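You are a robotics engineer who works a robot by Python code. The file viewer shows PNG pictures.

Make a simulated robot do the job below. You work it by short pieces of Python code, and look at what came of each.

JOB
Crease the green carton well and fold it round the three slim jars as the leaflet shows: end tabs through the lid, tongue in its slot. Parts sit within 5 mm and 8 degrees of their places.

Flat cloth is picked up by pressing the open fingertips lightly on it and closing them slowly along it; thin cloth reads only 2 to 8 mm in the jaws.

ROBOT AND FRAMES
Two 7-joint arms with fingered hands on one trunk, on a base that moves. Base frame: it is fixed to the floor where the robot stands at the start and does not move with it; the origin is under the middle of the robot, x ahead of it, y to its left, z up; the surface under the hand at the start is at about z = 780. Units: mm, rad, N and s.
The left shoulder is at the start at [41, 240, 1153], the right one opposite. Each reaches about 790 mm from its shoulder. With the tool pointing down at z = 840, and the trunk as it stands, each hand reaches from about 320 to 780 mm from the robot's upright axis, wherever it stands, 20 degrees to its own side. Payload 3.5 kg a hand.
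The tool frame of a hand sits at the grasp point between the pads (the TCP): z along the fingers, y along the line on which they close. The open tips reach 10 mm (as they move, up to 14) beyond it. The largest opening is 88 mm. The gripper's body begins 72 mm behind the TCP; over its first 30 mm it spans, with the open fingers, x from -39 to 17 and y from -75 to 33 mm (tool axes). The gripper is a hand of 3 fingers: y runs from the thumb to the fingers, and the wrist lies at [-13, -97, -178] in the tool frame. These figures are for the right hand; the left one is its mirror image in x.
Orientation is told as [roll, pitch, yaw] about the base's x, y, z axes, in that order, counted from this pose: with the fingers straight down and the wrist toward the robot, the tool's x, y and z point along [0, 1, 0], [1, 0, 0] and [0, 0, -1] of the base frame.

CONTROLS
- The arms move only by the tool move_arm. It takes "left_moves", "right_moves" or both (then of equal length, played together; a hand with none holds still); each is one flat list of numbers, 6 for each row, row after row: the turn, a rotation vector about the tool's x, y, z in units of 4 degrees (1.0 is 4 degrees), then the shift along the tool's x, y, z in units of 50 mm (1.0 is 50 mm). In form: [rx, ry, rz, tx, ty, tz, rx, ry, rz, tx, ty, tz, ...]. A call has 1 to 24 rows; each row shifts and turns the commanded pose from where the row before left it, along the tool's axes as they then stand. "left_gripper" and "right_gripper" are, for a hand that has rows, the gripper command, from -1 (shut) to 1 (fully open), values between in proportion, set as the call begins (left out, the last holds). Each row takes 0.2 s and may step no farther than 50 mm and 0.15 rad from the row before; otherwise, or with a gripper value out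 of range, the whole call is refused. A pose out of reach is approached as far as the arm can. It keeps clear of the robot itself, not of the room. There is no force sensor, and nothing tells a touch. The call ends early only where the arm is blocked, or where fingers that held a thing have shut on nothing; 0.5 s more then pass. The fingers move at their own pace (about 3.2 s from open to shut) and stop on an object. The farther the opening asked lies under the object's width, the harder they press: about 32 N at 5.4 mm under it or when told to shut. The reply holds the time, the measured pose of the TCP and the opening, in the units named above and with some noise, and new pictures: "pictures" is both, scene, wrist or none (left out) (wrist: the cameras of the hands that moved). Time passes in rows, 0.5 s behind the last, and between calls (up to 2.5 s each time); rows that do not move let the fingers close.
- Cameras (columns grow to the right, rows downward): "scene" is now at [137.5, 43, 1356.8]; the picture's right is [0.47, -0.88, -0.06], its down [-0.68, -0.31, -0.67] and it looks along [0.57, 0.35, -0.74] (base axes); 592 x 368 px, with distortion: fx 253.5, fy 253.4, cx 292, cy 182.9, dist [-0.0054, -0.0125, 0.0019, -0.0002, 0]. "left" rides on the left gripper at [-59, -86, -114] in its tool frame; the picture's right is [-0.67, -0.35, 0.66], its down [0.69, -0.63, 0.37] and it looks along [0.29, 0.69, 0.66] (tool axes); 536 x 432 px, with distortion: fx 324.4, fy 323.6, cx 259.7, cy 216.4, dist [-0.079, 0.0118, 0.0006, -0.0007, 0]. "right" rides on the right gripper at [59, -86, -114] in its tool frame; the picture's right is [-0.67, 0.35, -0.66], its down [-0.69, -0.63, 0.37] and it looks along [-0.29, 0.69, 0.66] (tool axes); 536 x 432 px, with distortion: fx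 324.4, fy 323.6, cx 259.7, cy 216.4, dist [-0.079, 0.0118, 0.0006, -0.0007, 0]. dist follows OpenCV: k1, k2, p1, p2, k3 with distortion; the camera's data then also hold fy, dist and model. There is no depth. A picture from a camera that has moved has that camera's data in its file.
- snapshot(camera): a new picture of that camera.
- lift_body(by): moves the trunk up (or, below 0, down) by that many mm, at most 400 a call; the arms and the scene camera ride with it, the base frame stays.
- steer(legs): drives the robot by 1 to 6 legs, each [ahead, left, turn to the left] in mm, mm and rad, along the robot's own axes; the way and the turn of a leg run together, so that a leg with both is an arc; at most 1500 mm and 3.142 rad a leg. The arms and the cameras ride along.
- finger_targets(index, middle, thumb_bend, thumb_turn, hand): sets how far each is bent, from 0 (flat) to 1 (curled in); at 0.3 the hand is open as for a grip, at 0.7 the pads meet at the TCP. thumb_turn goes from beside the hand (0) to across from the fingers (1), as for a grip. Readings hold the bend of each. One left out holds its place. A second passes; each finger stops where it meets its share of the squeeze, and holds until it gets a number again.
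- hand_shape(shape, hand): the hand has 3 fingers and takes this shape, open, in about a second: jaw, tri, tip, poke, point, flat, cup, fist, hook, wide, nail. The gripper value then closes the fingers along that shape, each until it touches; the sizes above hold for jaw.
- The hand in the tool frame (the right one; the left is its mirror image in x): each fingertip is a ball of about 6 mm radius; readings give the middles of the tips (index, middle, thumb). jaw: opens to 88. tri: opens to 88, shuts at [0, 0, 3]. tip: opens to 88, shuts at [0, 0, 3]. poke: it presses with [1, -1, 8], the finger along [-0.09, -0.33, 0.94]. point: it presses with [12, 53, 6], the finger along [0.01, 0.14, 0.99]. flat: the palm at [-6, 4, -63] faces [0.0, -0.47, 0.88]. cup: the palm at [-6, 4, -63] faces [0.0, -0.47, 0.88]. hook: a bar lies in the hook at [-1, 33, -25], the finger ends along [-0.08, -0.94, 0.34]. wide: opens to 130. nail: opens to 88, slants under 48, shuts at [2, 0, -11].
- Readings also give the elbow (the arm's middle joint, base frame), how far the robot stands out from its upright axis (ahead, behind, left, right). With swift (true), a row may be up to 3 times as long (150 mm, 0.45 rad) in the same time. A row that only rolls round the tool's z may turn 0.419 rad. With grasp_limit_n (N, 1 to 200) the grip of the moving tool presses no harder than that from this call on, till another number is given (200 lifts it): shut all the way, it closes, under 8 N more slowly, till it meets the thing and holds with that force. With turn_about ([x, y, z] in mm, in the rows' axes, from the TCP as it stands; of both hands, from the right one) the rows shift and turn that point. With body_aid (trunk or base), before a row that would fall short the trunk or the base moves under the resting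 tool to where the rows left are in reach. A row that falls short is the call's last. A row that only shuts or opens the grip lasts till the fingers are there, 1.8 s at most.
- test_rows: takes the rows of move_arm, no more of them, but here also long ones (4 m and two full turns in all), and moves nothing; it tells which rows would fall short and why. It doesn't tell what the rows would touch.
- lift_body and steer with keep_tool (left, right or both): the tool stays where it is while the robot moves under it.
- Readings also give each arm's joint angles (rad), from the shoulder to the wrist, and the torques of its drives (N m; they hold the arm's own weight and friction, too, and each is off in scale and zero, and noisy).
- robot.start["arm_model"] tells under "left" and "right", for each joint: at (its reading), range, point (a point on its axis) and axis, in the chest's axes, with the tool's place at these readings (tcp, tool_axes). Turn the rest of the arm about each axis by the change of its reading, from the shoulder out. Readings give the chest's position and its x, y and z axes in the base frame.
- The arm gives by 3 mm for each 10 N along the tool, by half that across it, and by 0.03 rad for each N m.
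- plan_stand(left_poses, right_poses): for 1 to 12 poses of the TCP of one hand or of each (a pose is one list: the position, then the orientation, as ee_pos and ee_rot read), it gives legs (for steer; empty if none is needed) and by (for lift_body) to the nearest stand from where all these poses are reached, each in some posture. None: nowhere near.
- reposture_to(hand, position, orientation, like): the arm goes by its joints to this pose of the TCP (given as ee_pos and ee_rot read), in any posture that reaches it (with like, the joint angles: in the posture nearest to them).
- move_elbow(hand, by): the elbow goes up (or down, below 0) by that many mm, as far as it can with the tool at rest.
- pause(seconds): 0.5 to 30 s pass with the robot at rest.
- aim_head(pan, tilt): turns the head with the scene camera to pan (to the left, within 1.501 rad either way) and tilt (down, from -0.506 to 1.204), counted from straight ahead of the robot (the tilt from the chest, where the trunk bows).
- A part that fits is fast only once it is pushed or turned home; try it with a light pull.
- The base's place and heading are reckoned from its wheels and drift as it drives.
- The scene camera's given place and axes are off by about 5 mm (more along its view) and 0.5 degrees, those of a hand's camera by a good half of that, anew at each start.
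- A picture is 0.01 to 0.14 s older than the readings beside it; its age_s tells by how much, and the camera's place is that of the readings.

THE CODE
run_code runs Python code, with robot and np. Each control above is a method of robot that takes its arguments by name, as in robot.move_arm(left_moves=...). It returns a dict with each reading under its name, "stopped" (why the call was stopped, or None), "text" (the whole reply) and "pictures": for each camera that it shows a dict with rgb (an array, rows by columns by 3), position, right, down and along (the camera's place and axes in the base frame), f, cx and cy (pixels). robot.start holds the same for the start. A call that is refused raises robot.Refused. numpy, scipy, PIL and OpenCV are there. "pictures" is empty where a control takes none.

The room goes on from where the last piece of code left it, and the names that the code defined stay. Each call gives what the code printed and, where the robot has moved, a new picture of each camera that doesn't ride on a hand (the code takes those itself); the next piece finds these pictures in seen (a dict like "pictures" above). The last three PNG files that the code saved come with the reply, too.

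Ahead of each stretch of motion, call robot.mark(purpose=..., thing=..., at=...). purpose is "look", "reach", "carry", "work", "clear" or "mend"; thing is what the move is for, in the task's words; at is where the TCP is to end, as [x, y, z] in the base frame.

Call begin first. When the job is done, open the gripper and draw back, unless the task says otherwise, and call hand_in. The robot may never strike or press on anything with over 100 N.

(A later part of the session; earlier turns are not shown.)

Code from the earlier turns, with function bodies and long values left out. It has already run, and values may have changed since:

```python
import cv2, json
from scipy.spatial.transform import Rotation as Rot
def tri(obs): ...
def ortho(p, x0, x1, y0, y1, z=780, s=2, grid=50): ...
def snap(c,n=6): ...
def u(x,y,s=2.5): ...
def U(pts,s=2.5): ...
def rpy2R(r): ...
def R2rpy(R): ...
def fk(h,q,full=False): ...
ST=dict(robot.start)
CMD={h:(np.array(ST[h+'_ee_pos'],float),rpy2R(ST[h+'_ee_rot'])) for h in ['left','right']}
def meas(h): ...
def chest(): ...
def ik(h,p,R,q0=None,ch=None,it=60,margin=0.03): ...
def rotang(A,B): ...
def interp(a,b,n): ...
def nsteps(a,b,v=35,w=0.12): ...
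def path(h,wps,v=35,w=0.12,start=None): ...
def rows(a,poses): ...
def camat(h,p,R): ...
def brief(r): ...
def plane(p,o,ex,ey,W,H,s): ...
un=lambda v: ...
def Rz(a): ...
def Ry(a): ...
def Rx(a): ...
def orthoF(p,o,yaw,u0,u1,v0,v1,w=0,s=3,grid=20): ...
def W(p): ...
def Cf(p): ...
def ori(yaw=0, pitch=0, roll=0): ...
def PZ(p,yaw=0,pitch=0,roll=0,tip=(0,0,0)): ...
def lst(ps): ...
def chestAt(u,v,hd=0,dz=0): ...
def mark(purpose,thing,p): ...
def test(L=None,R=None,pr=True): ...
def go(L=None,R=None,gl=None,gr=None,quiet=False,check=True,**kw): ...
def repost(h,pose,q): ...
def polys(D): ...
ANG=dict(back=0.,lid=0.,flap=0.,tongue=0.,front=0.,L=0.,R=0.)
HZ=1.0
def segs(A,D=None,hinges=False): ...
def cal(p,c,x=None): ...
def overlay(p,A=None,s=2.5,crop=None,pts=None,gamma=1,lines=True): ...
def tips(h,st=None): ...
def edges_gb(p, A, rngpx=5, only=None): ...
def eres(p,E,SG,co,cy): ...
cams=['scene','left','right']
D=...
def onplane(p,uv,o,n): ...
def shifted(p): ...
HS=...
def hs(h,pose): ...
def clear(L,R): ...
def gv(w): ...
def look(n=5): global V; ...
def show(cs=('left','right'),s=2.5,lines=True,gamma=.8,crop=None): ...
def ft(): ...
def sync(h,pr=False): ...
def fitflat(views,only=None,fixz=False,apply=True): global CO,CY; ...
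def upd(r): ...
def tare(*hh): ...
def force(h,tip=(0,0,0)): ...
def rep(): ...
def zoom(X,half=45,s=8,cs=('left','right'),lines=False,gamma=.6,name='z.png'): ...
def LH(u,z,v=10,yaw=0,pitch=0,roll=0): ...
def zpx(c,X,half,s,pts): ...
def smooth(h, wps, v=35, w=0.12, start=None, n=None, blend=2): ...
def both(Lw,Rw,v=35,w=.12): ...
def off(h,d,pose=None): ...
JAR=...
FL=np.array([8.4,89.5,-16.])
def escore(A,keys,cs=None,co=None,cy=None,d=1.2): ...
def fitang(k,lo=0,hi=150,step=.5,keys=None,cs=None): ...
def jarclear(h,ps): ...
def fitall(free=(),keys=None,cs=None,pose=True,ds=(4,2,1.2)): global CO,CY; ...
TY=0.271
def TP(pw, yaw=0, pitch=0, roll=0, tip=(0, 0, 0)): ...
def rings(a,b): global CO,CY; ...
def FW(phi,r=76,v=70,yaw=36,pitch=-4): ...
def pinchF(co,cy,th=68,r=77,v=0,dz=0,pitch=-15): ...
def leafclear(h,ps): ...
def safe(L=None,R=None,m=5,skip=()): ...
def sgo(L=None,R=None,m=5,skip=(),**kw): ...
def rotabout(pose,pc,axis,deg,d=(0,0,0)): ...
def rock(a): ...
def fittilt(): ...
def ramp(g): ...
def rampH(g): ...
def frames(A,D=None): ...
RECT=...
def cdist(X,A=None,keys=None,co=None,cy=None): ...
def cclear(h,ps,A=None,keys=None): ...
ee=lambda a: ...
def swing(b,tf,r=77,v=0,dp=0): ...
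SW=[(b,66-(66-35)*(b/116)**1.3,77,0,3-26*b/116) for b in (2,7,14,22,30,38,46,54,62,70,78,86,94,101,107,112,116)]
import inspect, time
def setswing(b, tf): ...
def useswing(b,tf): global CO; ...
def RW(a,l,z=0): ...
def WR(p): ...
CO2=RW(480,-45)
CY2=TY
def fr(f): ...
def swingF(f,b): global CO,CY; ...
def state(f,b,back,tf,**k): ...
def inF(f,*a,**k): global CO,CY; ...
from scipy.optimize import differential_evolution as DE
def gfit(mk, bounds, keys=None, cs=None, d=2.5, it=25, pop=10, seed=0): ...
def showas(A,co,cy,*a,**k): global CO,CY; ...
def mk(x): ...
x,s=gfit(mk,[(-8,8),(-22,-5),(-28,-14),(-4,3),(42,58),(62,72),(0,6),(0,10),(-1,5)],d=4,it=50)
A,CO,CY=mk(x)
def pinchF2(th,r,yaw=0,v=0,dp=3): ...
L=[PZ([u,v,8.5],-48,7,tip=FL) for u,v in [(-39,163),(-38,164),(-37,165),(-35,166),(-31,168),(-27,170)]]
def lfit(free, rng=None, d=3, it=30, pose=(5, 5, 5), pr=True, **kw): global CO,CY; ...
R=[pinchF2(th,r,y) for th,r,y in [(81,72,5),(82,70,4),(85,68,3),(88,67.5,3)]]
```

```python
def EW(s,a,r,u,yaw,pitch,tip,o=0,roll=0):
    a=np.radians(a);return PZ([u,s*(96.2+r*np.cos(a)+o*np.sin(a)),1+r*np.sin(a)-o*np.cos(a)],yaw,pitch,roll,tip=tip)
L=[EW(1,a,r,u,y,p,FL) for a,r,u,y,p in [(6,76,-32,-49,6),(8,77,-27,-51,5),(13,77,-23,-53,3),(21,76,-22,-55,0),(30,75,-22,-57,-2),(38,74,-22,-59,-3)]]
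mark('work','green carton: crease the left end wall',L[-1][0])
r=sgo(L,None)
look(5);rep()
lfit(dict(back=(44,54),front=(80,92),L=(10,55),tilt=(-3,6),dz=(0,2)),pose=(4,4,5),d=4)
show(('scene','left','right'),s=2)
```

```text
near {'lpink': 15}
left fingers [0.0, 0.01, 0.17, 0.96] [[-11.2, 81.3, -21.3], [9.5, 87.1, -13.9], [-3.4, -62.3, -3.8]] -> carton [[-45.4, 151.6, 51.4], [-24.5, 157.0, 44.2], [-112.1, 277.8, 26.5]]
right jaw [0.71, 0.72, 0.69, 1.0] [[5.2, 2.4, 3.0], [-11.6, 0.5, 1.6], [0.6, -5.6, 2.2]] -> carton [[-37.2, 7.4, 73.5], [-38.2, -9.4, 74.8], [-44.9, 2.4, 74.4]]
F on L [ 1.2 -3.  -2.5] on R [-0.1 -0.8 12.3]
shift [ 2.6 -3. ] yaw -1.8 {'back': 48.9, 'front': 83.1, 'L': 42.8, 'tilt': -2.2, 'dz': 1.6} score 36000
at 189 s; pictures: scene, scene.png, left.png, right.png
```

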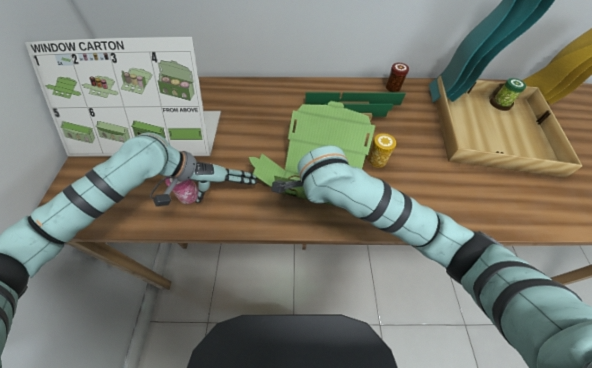

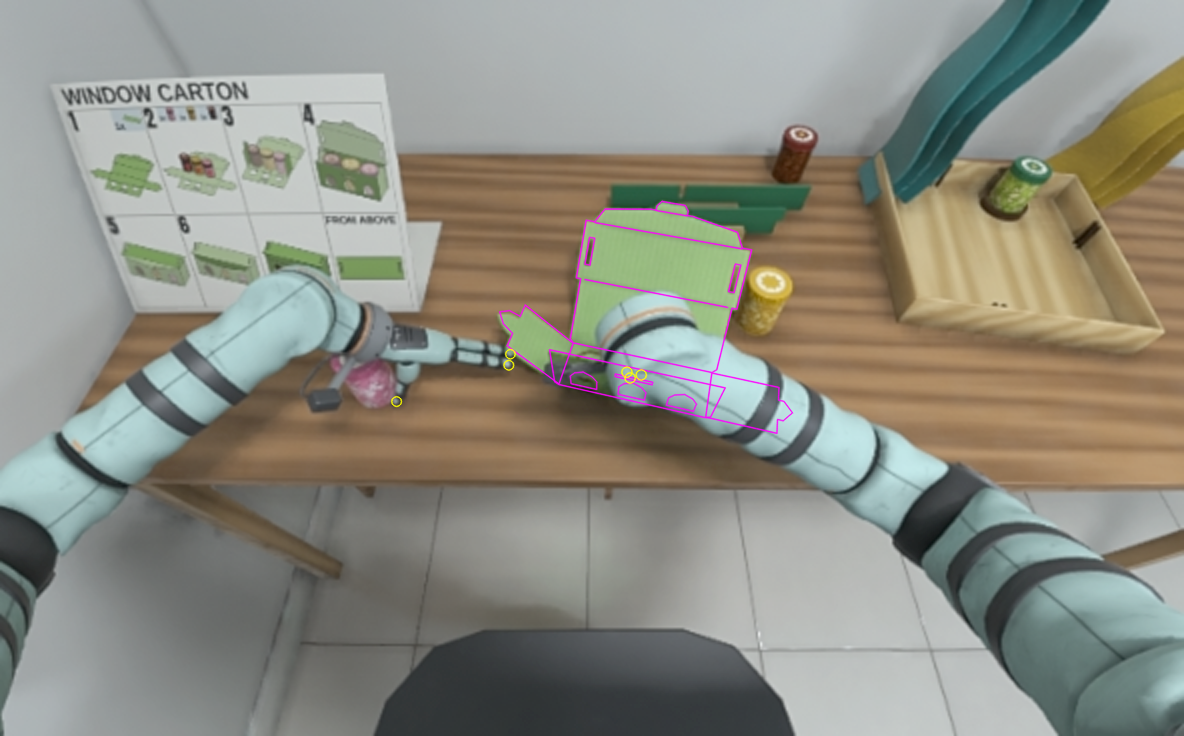

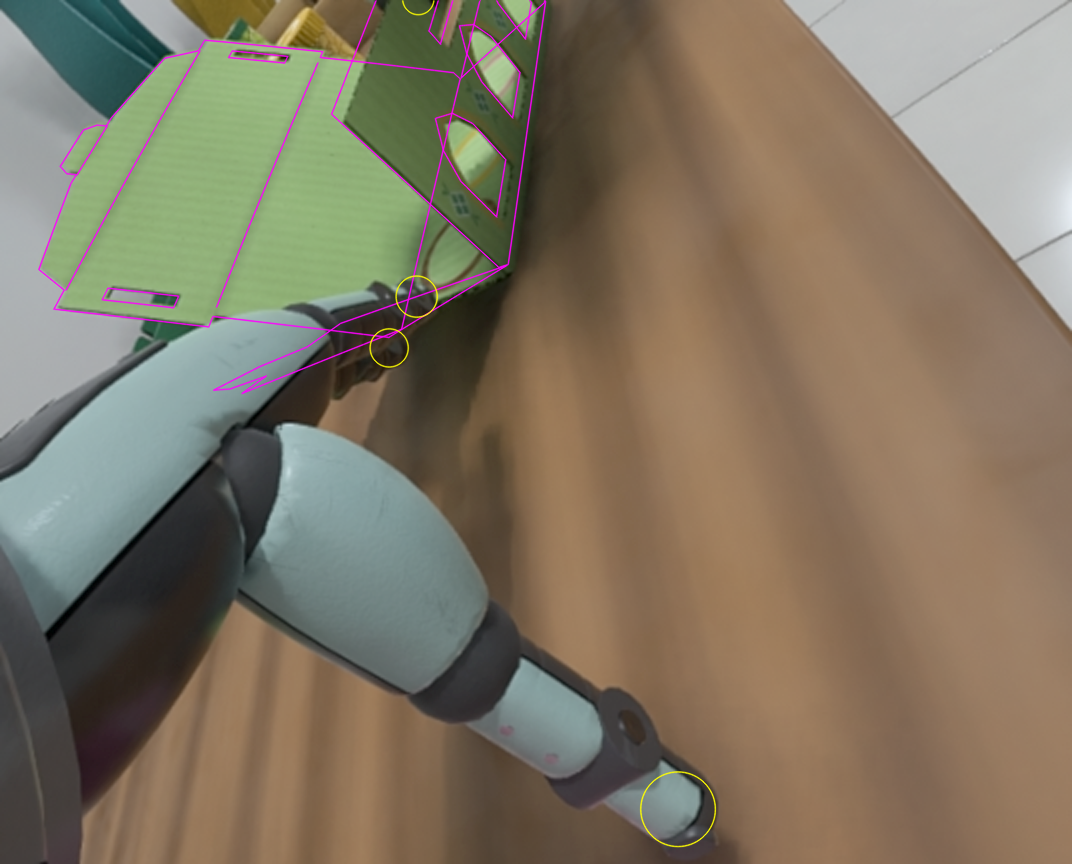

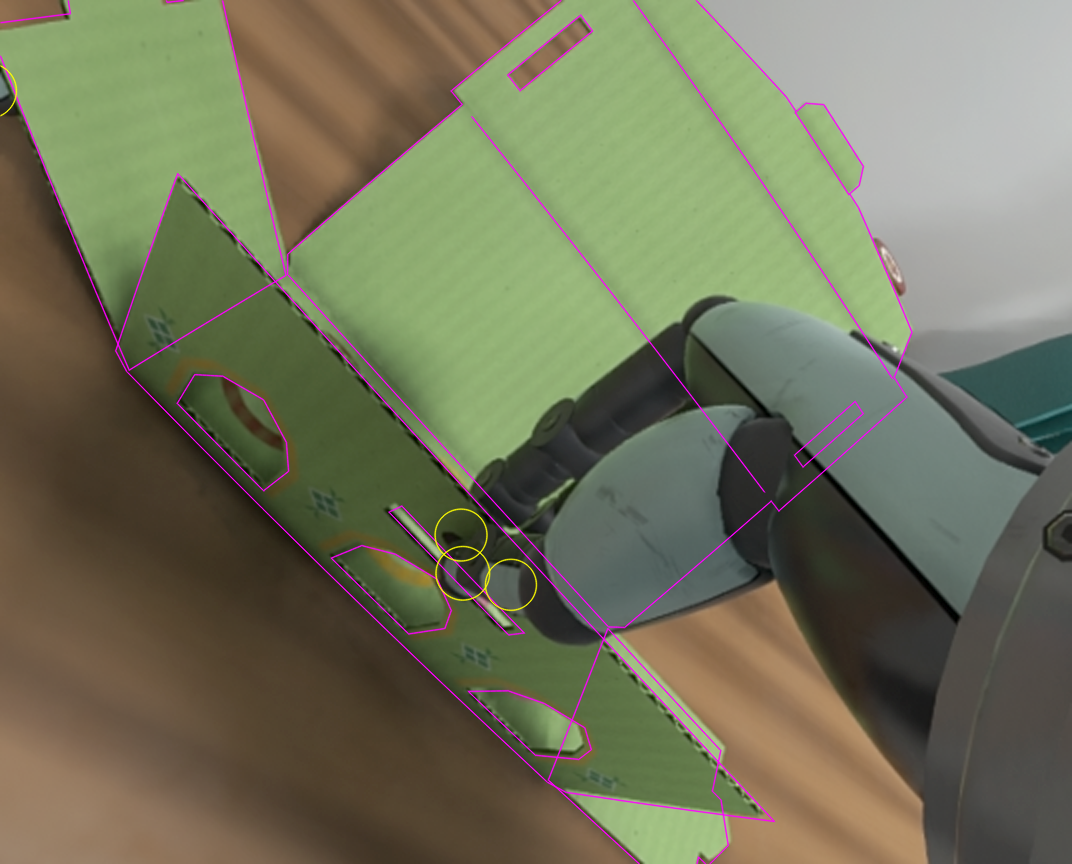

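```python
def fing(h,p,T=None):
    # spheres along the real fingers (centre, radius)
    T=np.array(ST[h+'_fingertips'] if T is None else T,float);sx=1 if h=='right' else -1
    K=np.array([[6*sx,22,-62],[-12*sx,24,-64],[3*sx,-28,-72]]);S=[]
    for t,k,rr in zip(T,K,(9,9,15)):
        for f in (0,.2,.4,.6,.8): S.append(np.r_[p[0]+p[1]@(t+(k-t)*f),7+(rr-7)*f])
    return np.array(S)
def fjar(h,ps,T=None):
    o={}
    for k,J in JAR.items():
        m=[]
        for p in ps:
            s=fing(h,p,T);m.append((np.hypot(np.maximum(np.linalg.norm(s[:,:2]-J[:2],axis=1)-28,0),np.maximum(s[:,2]-J[2],0))-s[:,3]).min())
        o[k]=(round(min(m)),int(np.argmin(m)))
    return o
L=[EW(1,a,r,u,y,p,FL,o=7.5) for a,r,u,y,p in [(48,75,-26,-57,-3),(56,75,-22,-60,-2),(65,74,-17,-66,0),(74,74,-11,-73,2),(83,73,-7,-80,4),(92,73,-4,-84,6),(101,72,-3,-86,8),(109,72,-3,-86,10),(114,72,-3,-86,11),(116,72,-3,-86,11)]]
print(fjar('left',L),jarclear('left',L),clear(L,[CMD['right']]))
assert min(v[0] for v in fjar('left',L).values())>5
mark('work','green carton: crease the left end wall',L[-1][0])
r=sgo(L,None)
look(5);rep()
lfit(dict(back=(44,54),front=(80,92),L=(100,121),tilt=(-3,3),dz=(0,2)),pose=(4,4,4),d=4)
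show(('scene','left','right'),s=2)
```

```text
{'yellow': (223, 9), 'pink': (17, 0), 'red': (517, 9)} {'yellow': 253, 'pink': 24, 'red': 534} (82.5, 9, [14, 13])
near {'lpink': 24}
left fingers [0.0, 0.01, 0.17, 0.96] [[-11.2, 81.4, -21.9], [8.9, 88.4, -14.2], [-3.4, -62.3, -3.8]] -> carton [[-24.4, 76.9, 78.1], [-4.0, 72.9, 69.2], [-26.6, 221.6, 87.2]]
right jaw [0.7, 0.72, 0.69, 1.0] [[5.2, 2.4, 3.0], [-11.6, 0.5, 1.6], [0.6, -5.6, 2.2]] -> carton [[-40.4, 9.0, 73.1], [-40.8, -7.9, 74.4], [-47.9, 3.7, 74.0]]
F on L [-0.3 -1.  -1.1] on R [ 0.5  0.4 10.9]
shift [ 3.4 -0.8] yaw -1.5 {'back': 47.0, 'front': 82.3, 'L': 115.0, 'tilt': -0.7, 'dz': 0.7} score 32921
at 191 s; pictures: scene, scene.png, left.png, right.png
```

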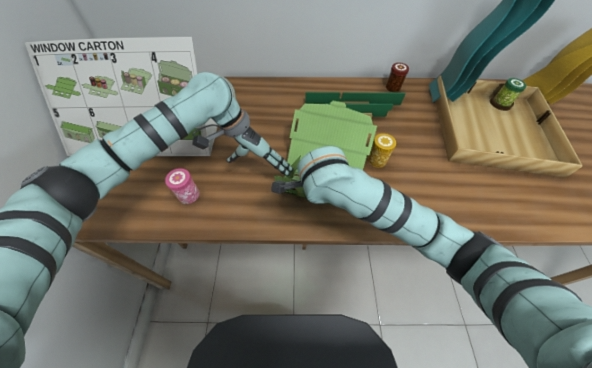

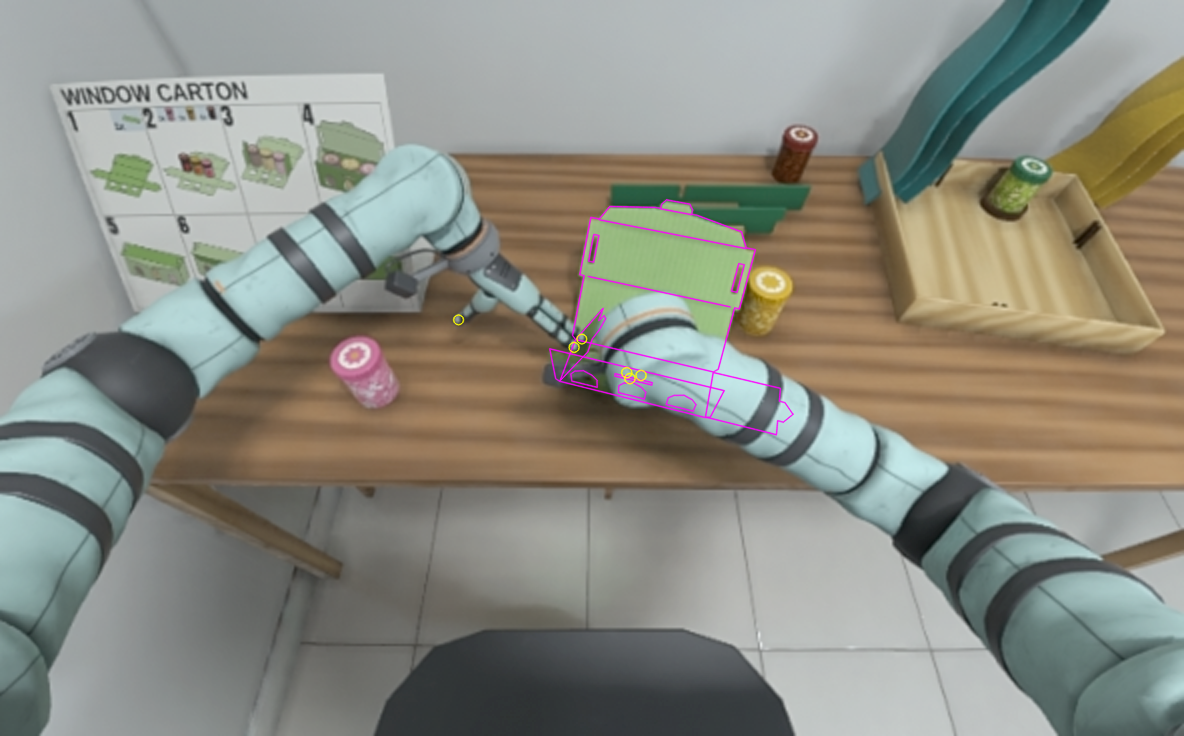

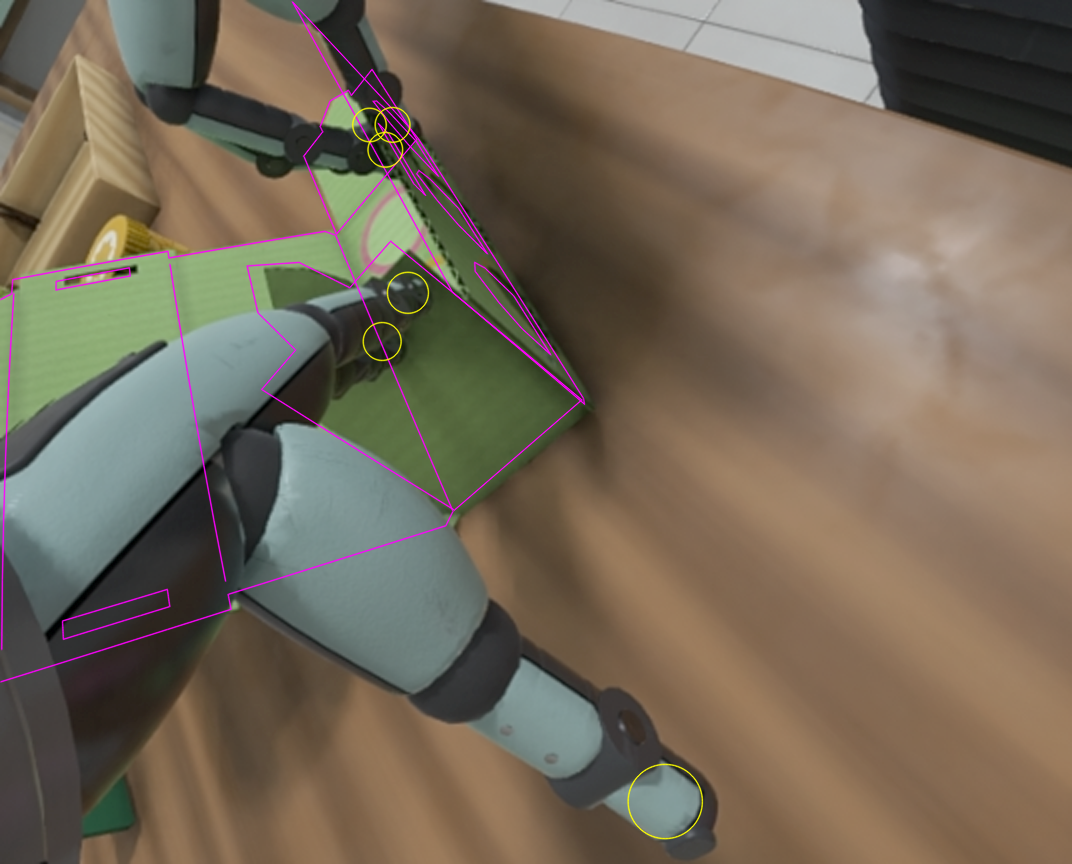

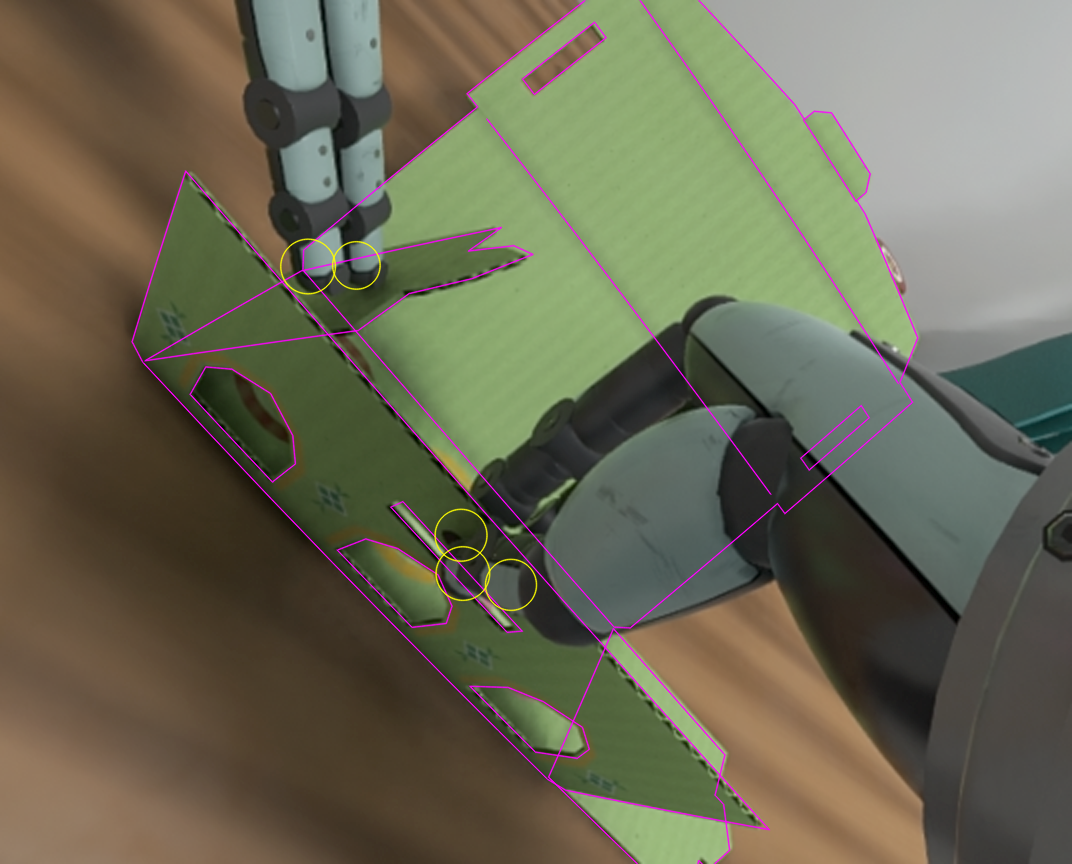

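```python
L=[EW(1,a,72,-7,-84.5,11,FL,o=7.5) for a in (118,120.5)]
r=sgo(L,None)
upd(robot.pause(seconds=10))
look(5);rep()
lfit(dict(back=(44,54),front=(80,92),L=(110,122),tilt=(-3,3),dz=(0,2)),pose=(3,3,3),d=2.5)
show(('left','right'),s=2)
```

```text
left fingers [0.0, 0.02, 0.17, 0.96] [[-11.2, 81.4, -21.9], [8.5, 87.4, -14.3], [-3.4, -62.3, -3.8]] -> carton [[-29.1, 71.3, 73.9], [-9.1, 68.7, 65.2], [-34.9, 215.9, 83.5]]
right jaw [0.71, 0.72, 0.69, 1.0] [[5.2, 2.4, 3.0], [-11.6, 0.5, 1.6], [-1.6, -6.8, 1.4]] -> carton [[-43.9, 8.5, 73.1], [-43.9, -8.5, 74.4], [-52.2, 0.7, 74.8]]
F on L [-0.4 -0.6 -0.8] on R [ 0.3 -0.3 11.2]
shift [-0.4 -1.8] yaw 0.6 {'back': 47.3, 'front': 81.7, 'L': 117.6, 'tilt': -0.7, 'dz': 0.5} score 31148
at 202 s; pictures: scene, left.png, right.png
```

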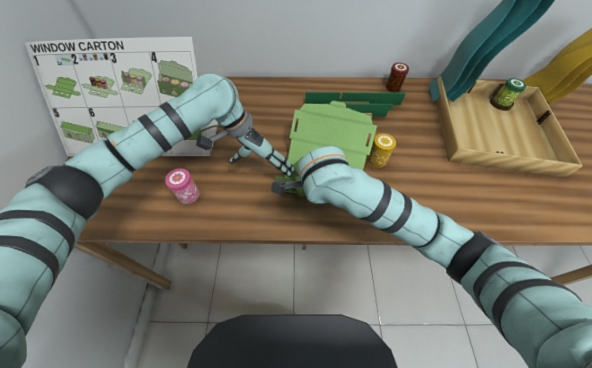

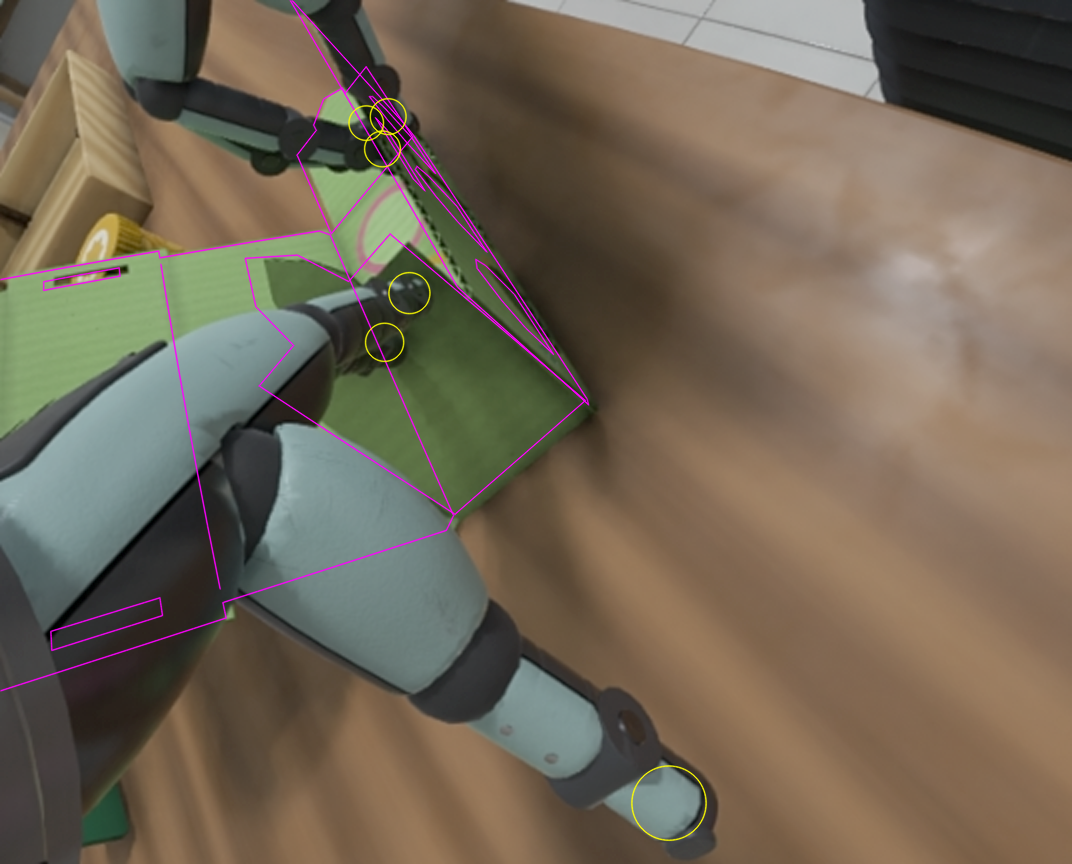

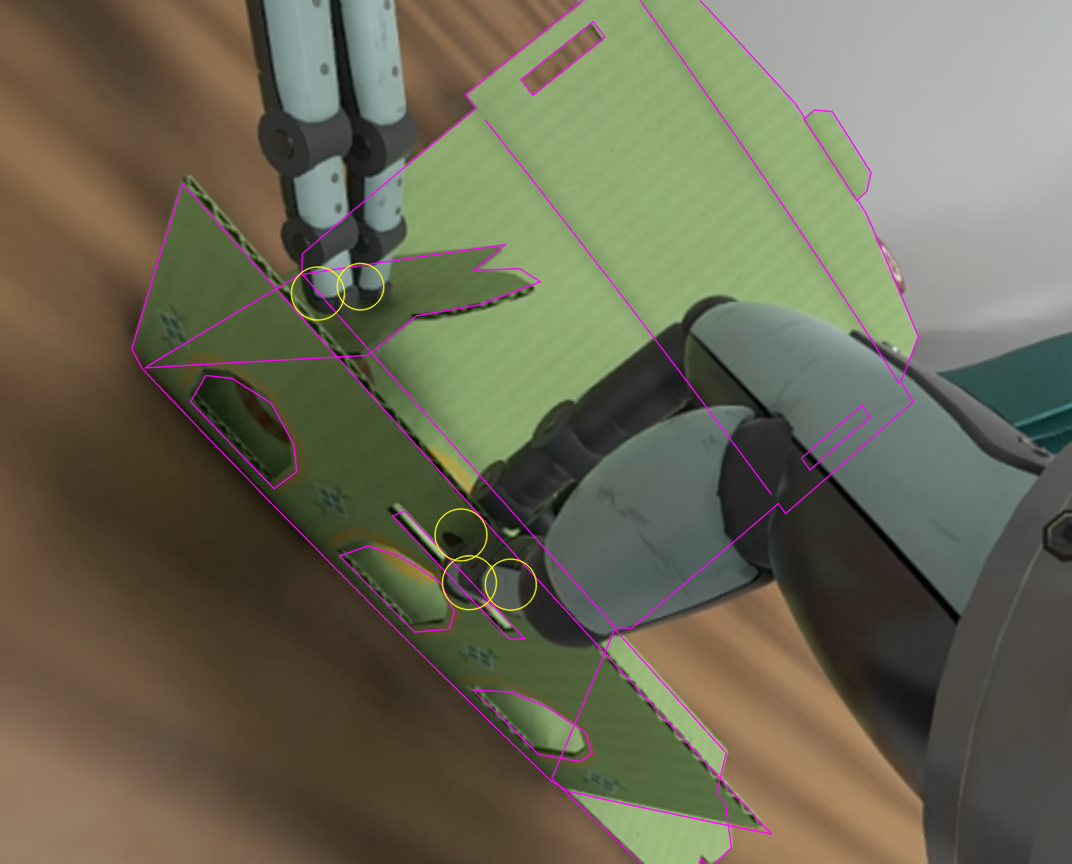

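```python
CO_flat,CY_flat=CO.copy(),CY;CO2=RW(480,-30);CY2=TY
def swingF(f,b,r=73,v=0):
    global CO,CY
    s=(CO,CY);CO,CY=fr(f);bs=[0]+[x[0] for x in SW]
    tf=np.interp(b,[0,55],[72,64]);dp=np.interp(b,[0,55],[3,-7])
    p=swing(b,tf,r,v,dp);CO,CY=s;return p,tf
L=smooth('left',[EW(1,100,72,-7,-82,9,FL,o=7.5),EW(1,75,76,-7,-76,9,FL,o=7.5),PZ([-15,165,92],-66,14,tip=FL),PZ([-20,175,160],-40,16,tip=FL),inF(1,[60,165,190],-15,20,tip=FL)],v=30)
n=len(L);print(n)
bs=[0,3,9,17,25,33,41,48,53,56];fs=[0,.08,.25,.45,.65,.83,.95,1,1,1]
Rr=[swingF(f,b) for f,b in zip(fs,bs)]
R=[CMD['right']]*4+[pinchF2(79,72,4)]+[x[0] for x in Rr]
L=L+[L[-1]]*(len(R)-len(L));R=R+[R[-1]]*(len(L)-len(R))
for i in range(5,15):
    A,co,cy=state(fs[i-5],bs[i-5],max(bs[i-5],48),Rr[i-5][1],L=65)
    S=np.r_[np.c_[hs('left',L[i]),HS[:,3]],fing('left',L[i])]
    d=cdist(S[:,:3],A,None,co,cy);print(i,{k:(round((v-S[:,3]).min()),int((v-S[:,3]).argmin())) for k,v in d.items() if (v-S[:,3]).min()<25}, {k:round(min(v.min() for v in cdist(np.array([J-[0,0,z] for z in (0,40,80)]),A,None,co,cy).values())-28) for k,J in JAR.items() if k!='red'})
print(clear(L,R),jarclear('left',L),fjar('left',L),leafclear('left',L));test(L,R)
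```

```text
15
5 {'L': (23, 20)} {'yellow': 8, 'pink': 176}
6 {} {'yellow': 10, 'pink': 174}
7 {} {'yellow': 20, 'pink': 169}
8 {} {'yellow': 35, 'pink': 164}
9 {} {'yellow': 48, 'pink': 158}
10 {} {'yellow': 55, 'pink': 153}
11 {} {'yellow': 52, 'pink': 150}
12 {} {'yellow': 51, 'pink': 150}
13 {} {'yellow': 51, 'pink': 153}
14 {} {'yellow': 51, 'pink': 155}
(65.0, 14, [4, 8]) {'yellow': 261, 'pink': 46, 'red': 539} {'yellow': (230, 0), 'pink': (26, 3), 'red': (521, 0)} 136
every row is in reach
left fingertips at the last pose, as now bent (base frame): [[388.0, 471.0, 977.0], [390.0, 491.0, 968.0], [247.0, 477.0, 1010.0]]
right fingertips at the last pose, as now bent (base frame): [[409.0, 329.0, 901.0], [413.0, 313.0, 902.0], [403.0, 321.0, 906.0]]
at 202 s; pictures: scene
```

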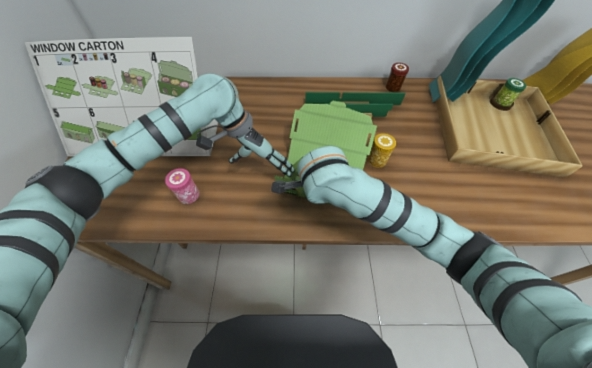

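```python
bs=[0.5,2,4,8,15,24,34,43,51,56];fs=[0.03,.17,.4,.65,.86,.98,1,1,1,1]
Rr=[swingF(f,b) for f,b in zip(fs,bs)]
R=[CMD['right']]*4+[pinchF2(79,72,6)]+[x[0] for x in Rr]
R=R[:5]+[(p,Rz(np.radians(e))@Q) for (p,Q),e in zip(R[5:],[6,6,6,6,5,5,4,3,2,2])]
mark('carry','green carton: square it and lay it on its back',R[-1][0])
r=sgo(L,R)
look(5)
def mkb(x,co0=None,cy0=None):
    b=x[3];cy=CY2+np.radians(x[2]*.5);co=CO2+Rz(CY2)@np.r_[x[:2],0]+Rz(cy)@np.array([71.6*(1-np.cos(np.radians(b))),0,0])
    return dict(back=b+x[4],lid=0,flap=0,tongue=0,front=x[5]-b,L=x[7],R=0,tilt=-b,dz=71.6*np.sin(np.radians(b))+x[6],roll=0),co,cy
x,s=gfit(mkb,[(-12,12),(-12,12),(-12,10),(48,62),(-2,4),(108,128),(-1,4),(55,75)],d=4,it=50);print(x.round(1),s)
showas(*mkb(x),('scene','left','right'),s=2)
```

```text
Traceback (most recent call last):
  File "code76", line 6, in <module>
    r=sgo(L,R)
  File "code46", line 21, in sgo
    kw.setdefault('quiet',True);return go(L,R,**kw)
                                       ~~^^^^^^^^^^
  File "code12", line 16, in go
    r=upd(robot.move_arm(**a))
          ~~~~~~~~~~~~~~^^^^^
Refused: row 5 steps farther than a row can; nothing moved
at 202 s; pictures: scene
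```

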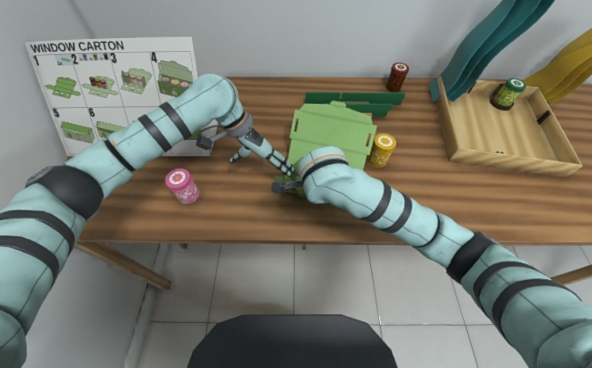

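```python
def mid(a,b,f):
    rv=Rot.from_matrix(a[1].T@b[1]).as_rotvec();return (a[0]+(b[0]-a[0])*f,a[1]@Rot.from_rotvec(rv*f).as_matrix())
def dens(L=None,R=None):
    n=max(len(L or []),len(R or []));P={}
    for h,q in (('left',L),('right',R)):
        if q: P[h]=[CMD[h]]+list(q)+[q[-1]]*(n-len(q))
    O={h:[] for h in P}
    for i in range(n):
        k=int(np.ceil(max([1e-6]+[max(np.linalg.norm(q[i+1][0]-q[i][0])/48,rotang(q[i][1],q[i+1][1])/.145) for q in P.values()])))
        for h,q in P.items(): O[h]+=[mid(q[i],q[i+1],(j+1)/k) for j in range(k)]
    return O.get('left'),O.get('right')
def sgo(L=None,R=None,m=5,skip=(),**kw):
    L,R=dens(L,R);o=safe(L,R,m,skip)
    if o: print('near',o)
    kw.setdefault('quiet',True);return go(L,R,**kw)
R[3]=mid(R[2],R[4],.5)
r=sgo(L,R)
look(5)
def mkb(x,co0=None,cy0=None):
    b=x[3];cy=CY2+np.radians(x[2]*.5);co=CO2+Rz(CY2)@np.r_[x[:2],0]+Rz(cy)@np.array([71.6*(1-np.cos(np.radians(b))),0,0])
    return dict(back=b+x[4],lid=0,flap=0,tongue=0,front=x[5]-b,L=x[7],R=0,tilt=-b,dz=71.6*np.sin(np.radians(b))+x[6],roll=0),co,cy
x,s=gfit(mkb,[(-12,12),(-12,12),(-12,10),(48,62),(-2,4),(108,128),(-1,4),(55,75)],d=4,it=50);print(x.round(1),s)
showas(*mkb(x),('scene','left','right'),s=2)
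```

```text
[ -2.8  -4.   15.   54.4   3.5 120.9   1.5  70. ] 18829.183521415413
at 205 s; pictures: scene, scene.png, left.png, right.png
```

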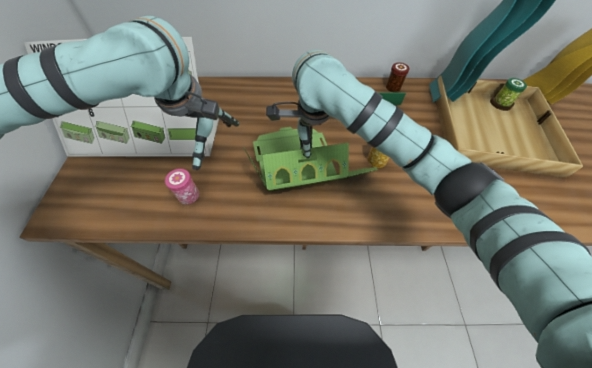

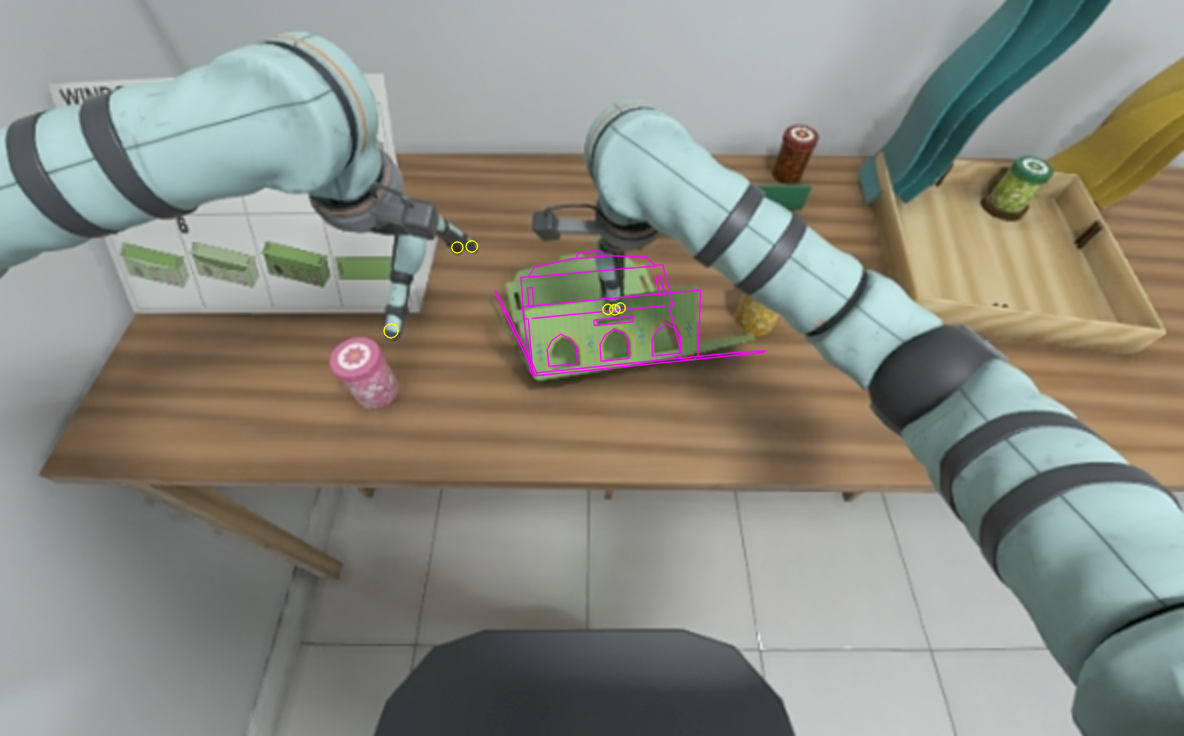

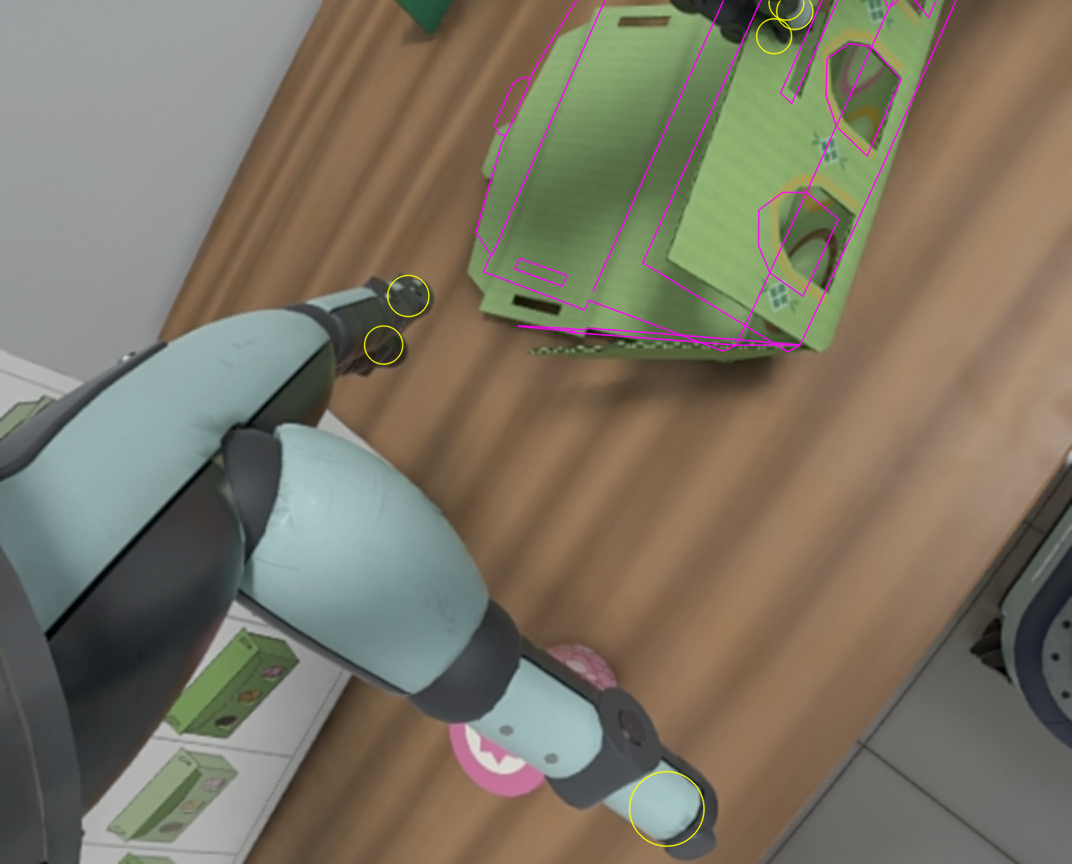

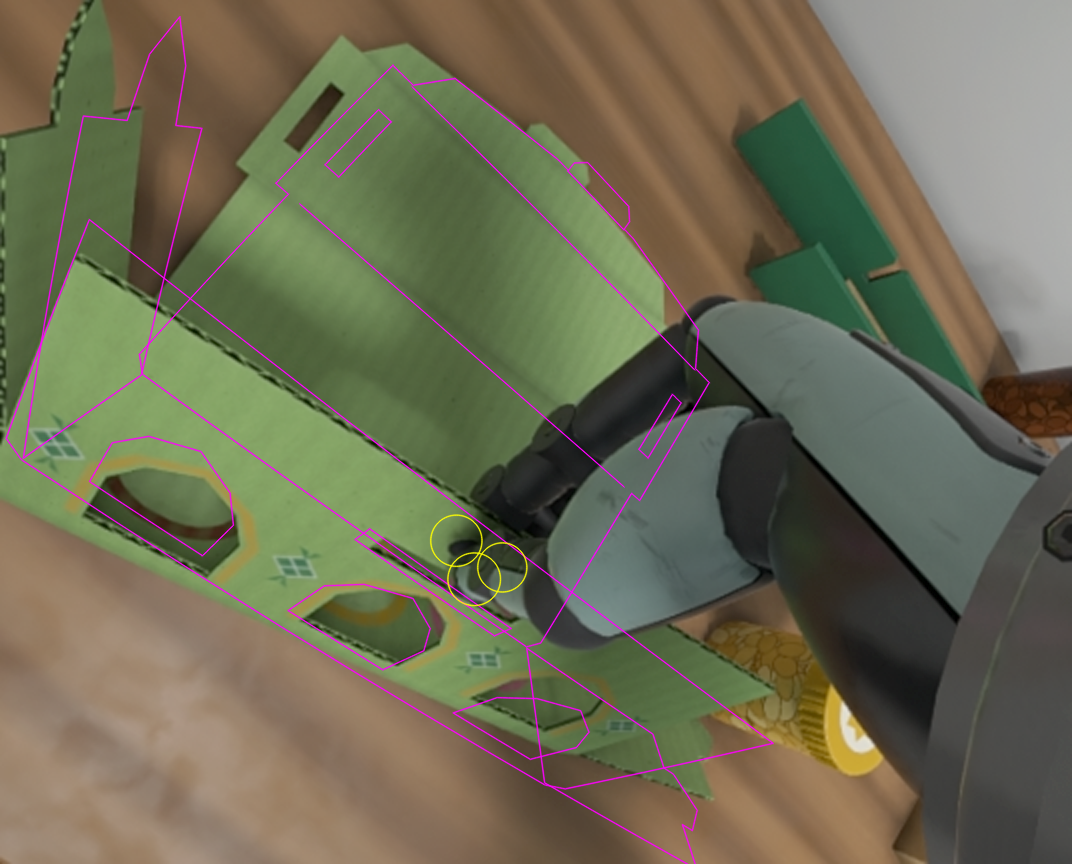

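```python
print(RECT,D,HZ)
def masks(p):
    if 'wm' not in p:
        c=cv2.GaussianBlur(p['rgb'],(3,3),0).astype(np.float32);r,g,b=c[...,0],c[...,1],c[...,2]
        gm=(g>r*1.06)&(g>b*1.28)&(r>b*1.0)&(r>g*.6)
        tb=(r>g*1.12)&(g>b*1.1)&(r<g*1.6)&(b>g*.55)|((np.abs(r-g)<12)&(np.abs(g-b)<16)&(g>135))
        p['wm']=gm.astype(np.float32)-tb.astype(np.float32)
    return p['wm']
def sscore(A,cs,co,cy):
    f=frames(A);Q=[]
    for k,rs in RECT.items():
        o,e,t=f[k]
        for a,b,w in rs: Q+=[o+a*e-w*t,o+a*e+w*t,o+b*e+w*t,o+b*e-w*t]
    X=np.array(Q)@Rz(cy).T+co;s=0
    for c in cs or cams:
        p=V[c];w=masks(p);d=X-p['position'];z=np.maximum(d@p['along'],15)
        xy=np.c_[d@p['right'],d@p['down']]/z[:,None];r2=np.minimum((xy**2).sum(1),1.3)[:,None]
        k1,k2=(-.0054,-.0125) if c=='scene' else (-.079,.0118)
        uv=xy*(1+k1*r2+k2*r2*r2)*p['f']+[p['cx'],p['cy']]
        m=np.zeros(w.shape,np.uint8)
        for q in (uv*4).astype(np.int32).reshape(-1,4,2): cv2.fillConvexPoly(m,q,1,8,2)
        s+=(w*m).sum()*(4 if c=='scene' else 1)
    return s
def sfit(mk,bounds,cs=None,keys=None,it=30,span=3):
    def f(x):
        A,co,cy=mk(x);return -sscore(A,cs,co,cy)
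    x0=DE(f,bounds,maxiter=it,popsize=8,seed=1,polish=False,tol=1e-5).x
    x,s=gfit(mk,[(max(a-span,lo-1),min(a+span,hi+1)) for a,(lo,hi) in zip(x0,bounds)],keys,cs,d=2.5,it=25,pop=8)
    return x,s,x0
t=time.time();x,s,x0=sfit(mkb,[(-20,20),(-20,20),(0,45),(45,65),(-2,6),(108,135),(-1,4),(55,78)]);print(x0.round(1),x.round(1),s,time.time()-t)
showas(*mkb(x),('scene','left','right'),s=2)
```

```text
{'base': [(0, 71.6, 96)], 'back': [(0, 88.7, 101.4)], 'lid': [(0, 76, 107.5)], 'flap': [(0, 20, 92), (0, 28, 50)], 'tongue': [(0, 12, 20)], 'front': [(0, 87.2, 101.4)], 'L': [(0, 88.2, 35), (88, 115.5, 13)], 'R': [(0, 88.2, 35), (88, 106, 14)]} {'a': np.float64(35.845427870701414), 'b': np.float64(96.15357540767316), 'hb': np.float64(88.72804094255812), 'lid': np.float64(75.2282360816846), 'fl': np.float64(27.930990863465333), 'tg': np.float64(12.05992143771738), 'hf': np.float64(87.17604473538142), 'he': np.float64(88.15347414312208), 'wl': np.float64(101.42523473574366), 'wlid': np.float64(107.5160918119974), 'we': np.float64(34.98290610822151), 'tl': np.float64(27.44033866754524), 'tr': np.float64(18.089802463549706), 'tw': np.float64(14.73662947607579), 's0': np.float64(19.999832276593764), 's1': np.float64(55.49987825088192), 'sv': np.float64(95.61602880158584), 'sw': np.float64(3.5069773358673806), 'f0': np.float64(56.51345122977105), 'f1': np.float64(63.13368046644504), 'fw': np.float64(22.499863765396547)} 1.0
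[  0.6  -2.7  28.2  50.2   1.  123.9   2.   71.3] [  1.6  -2.5  27.8  49.9  -0.2 123.    5.9  71.3] 30417.870323689564 8.346962928771973
at 205 s; pictures: scene.png, left.png, right.png
```

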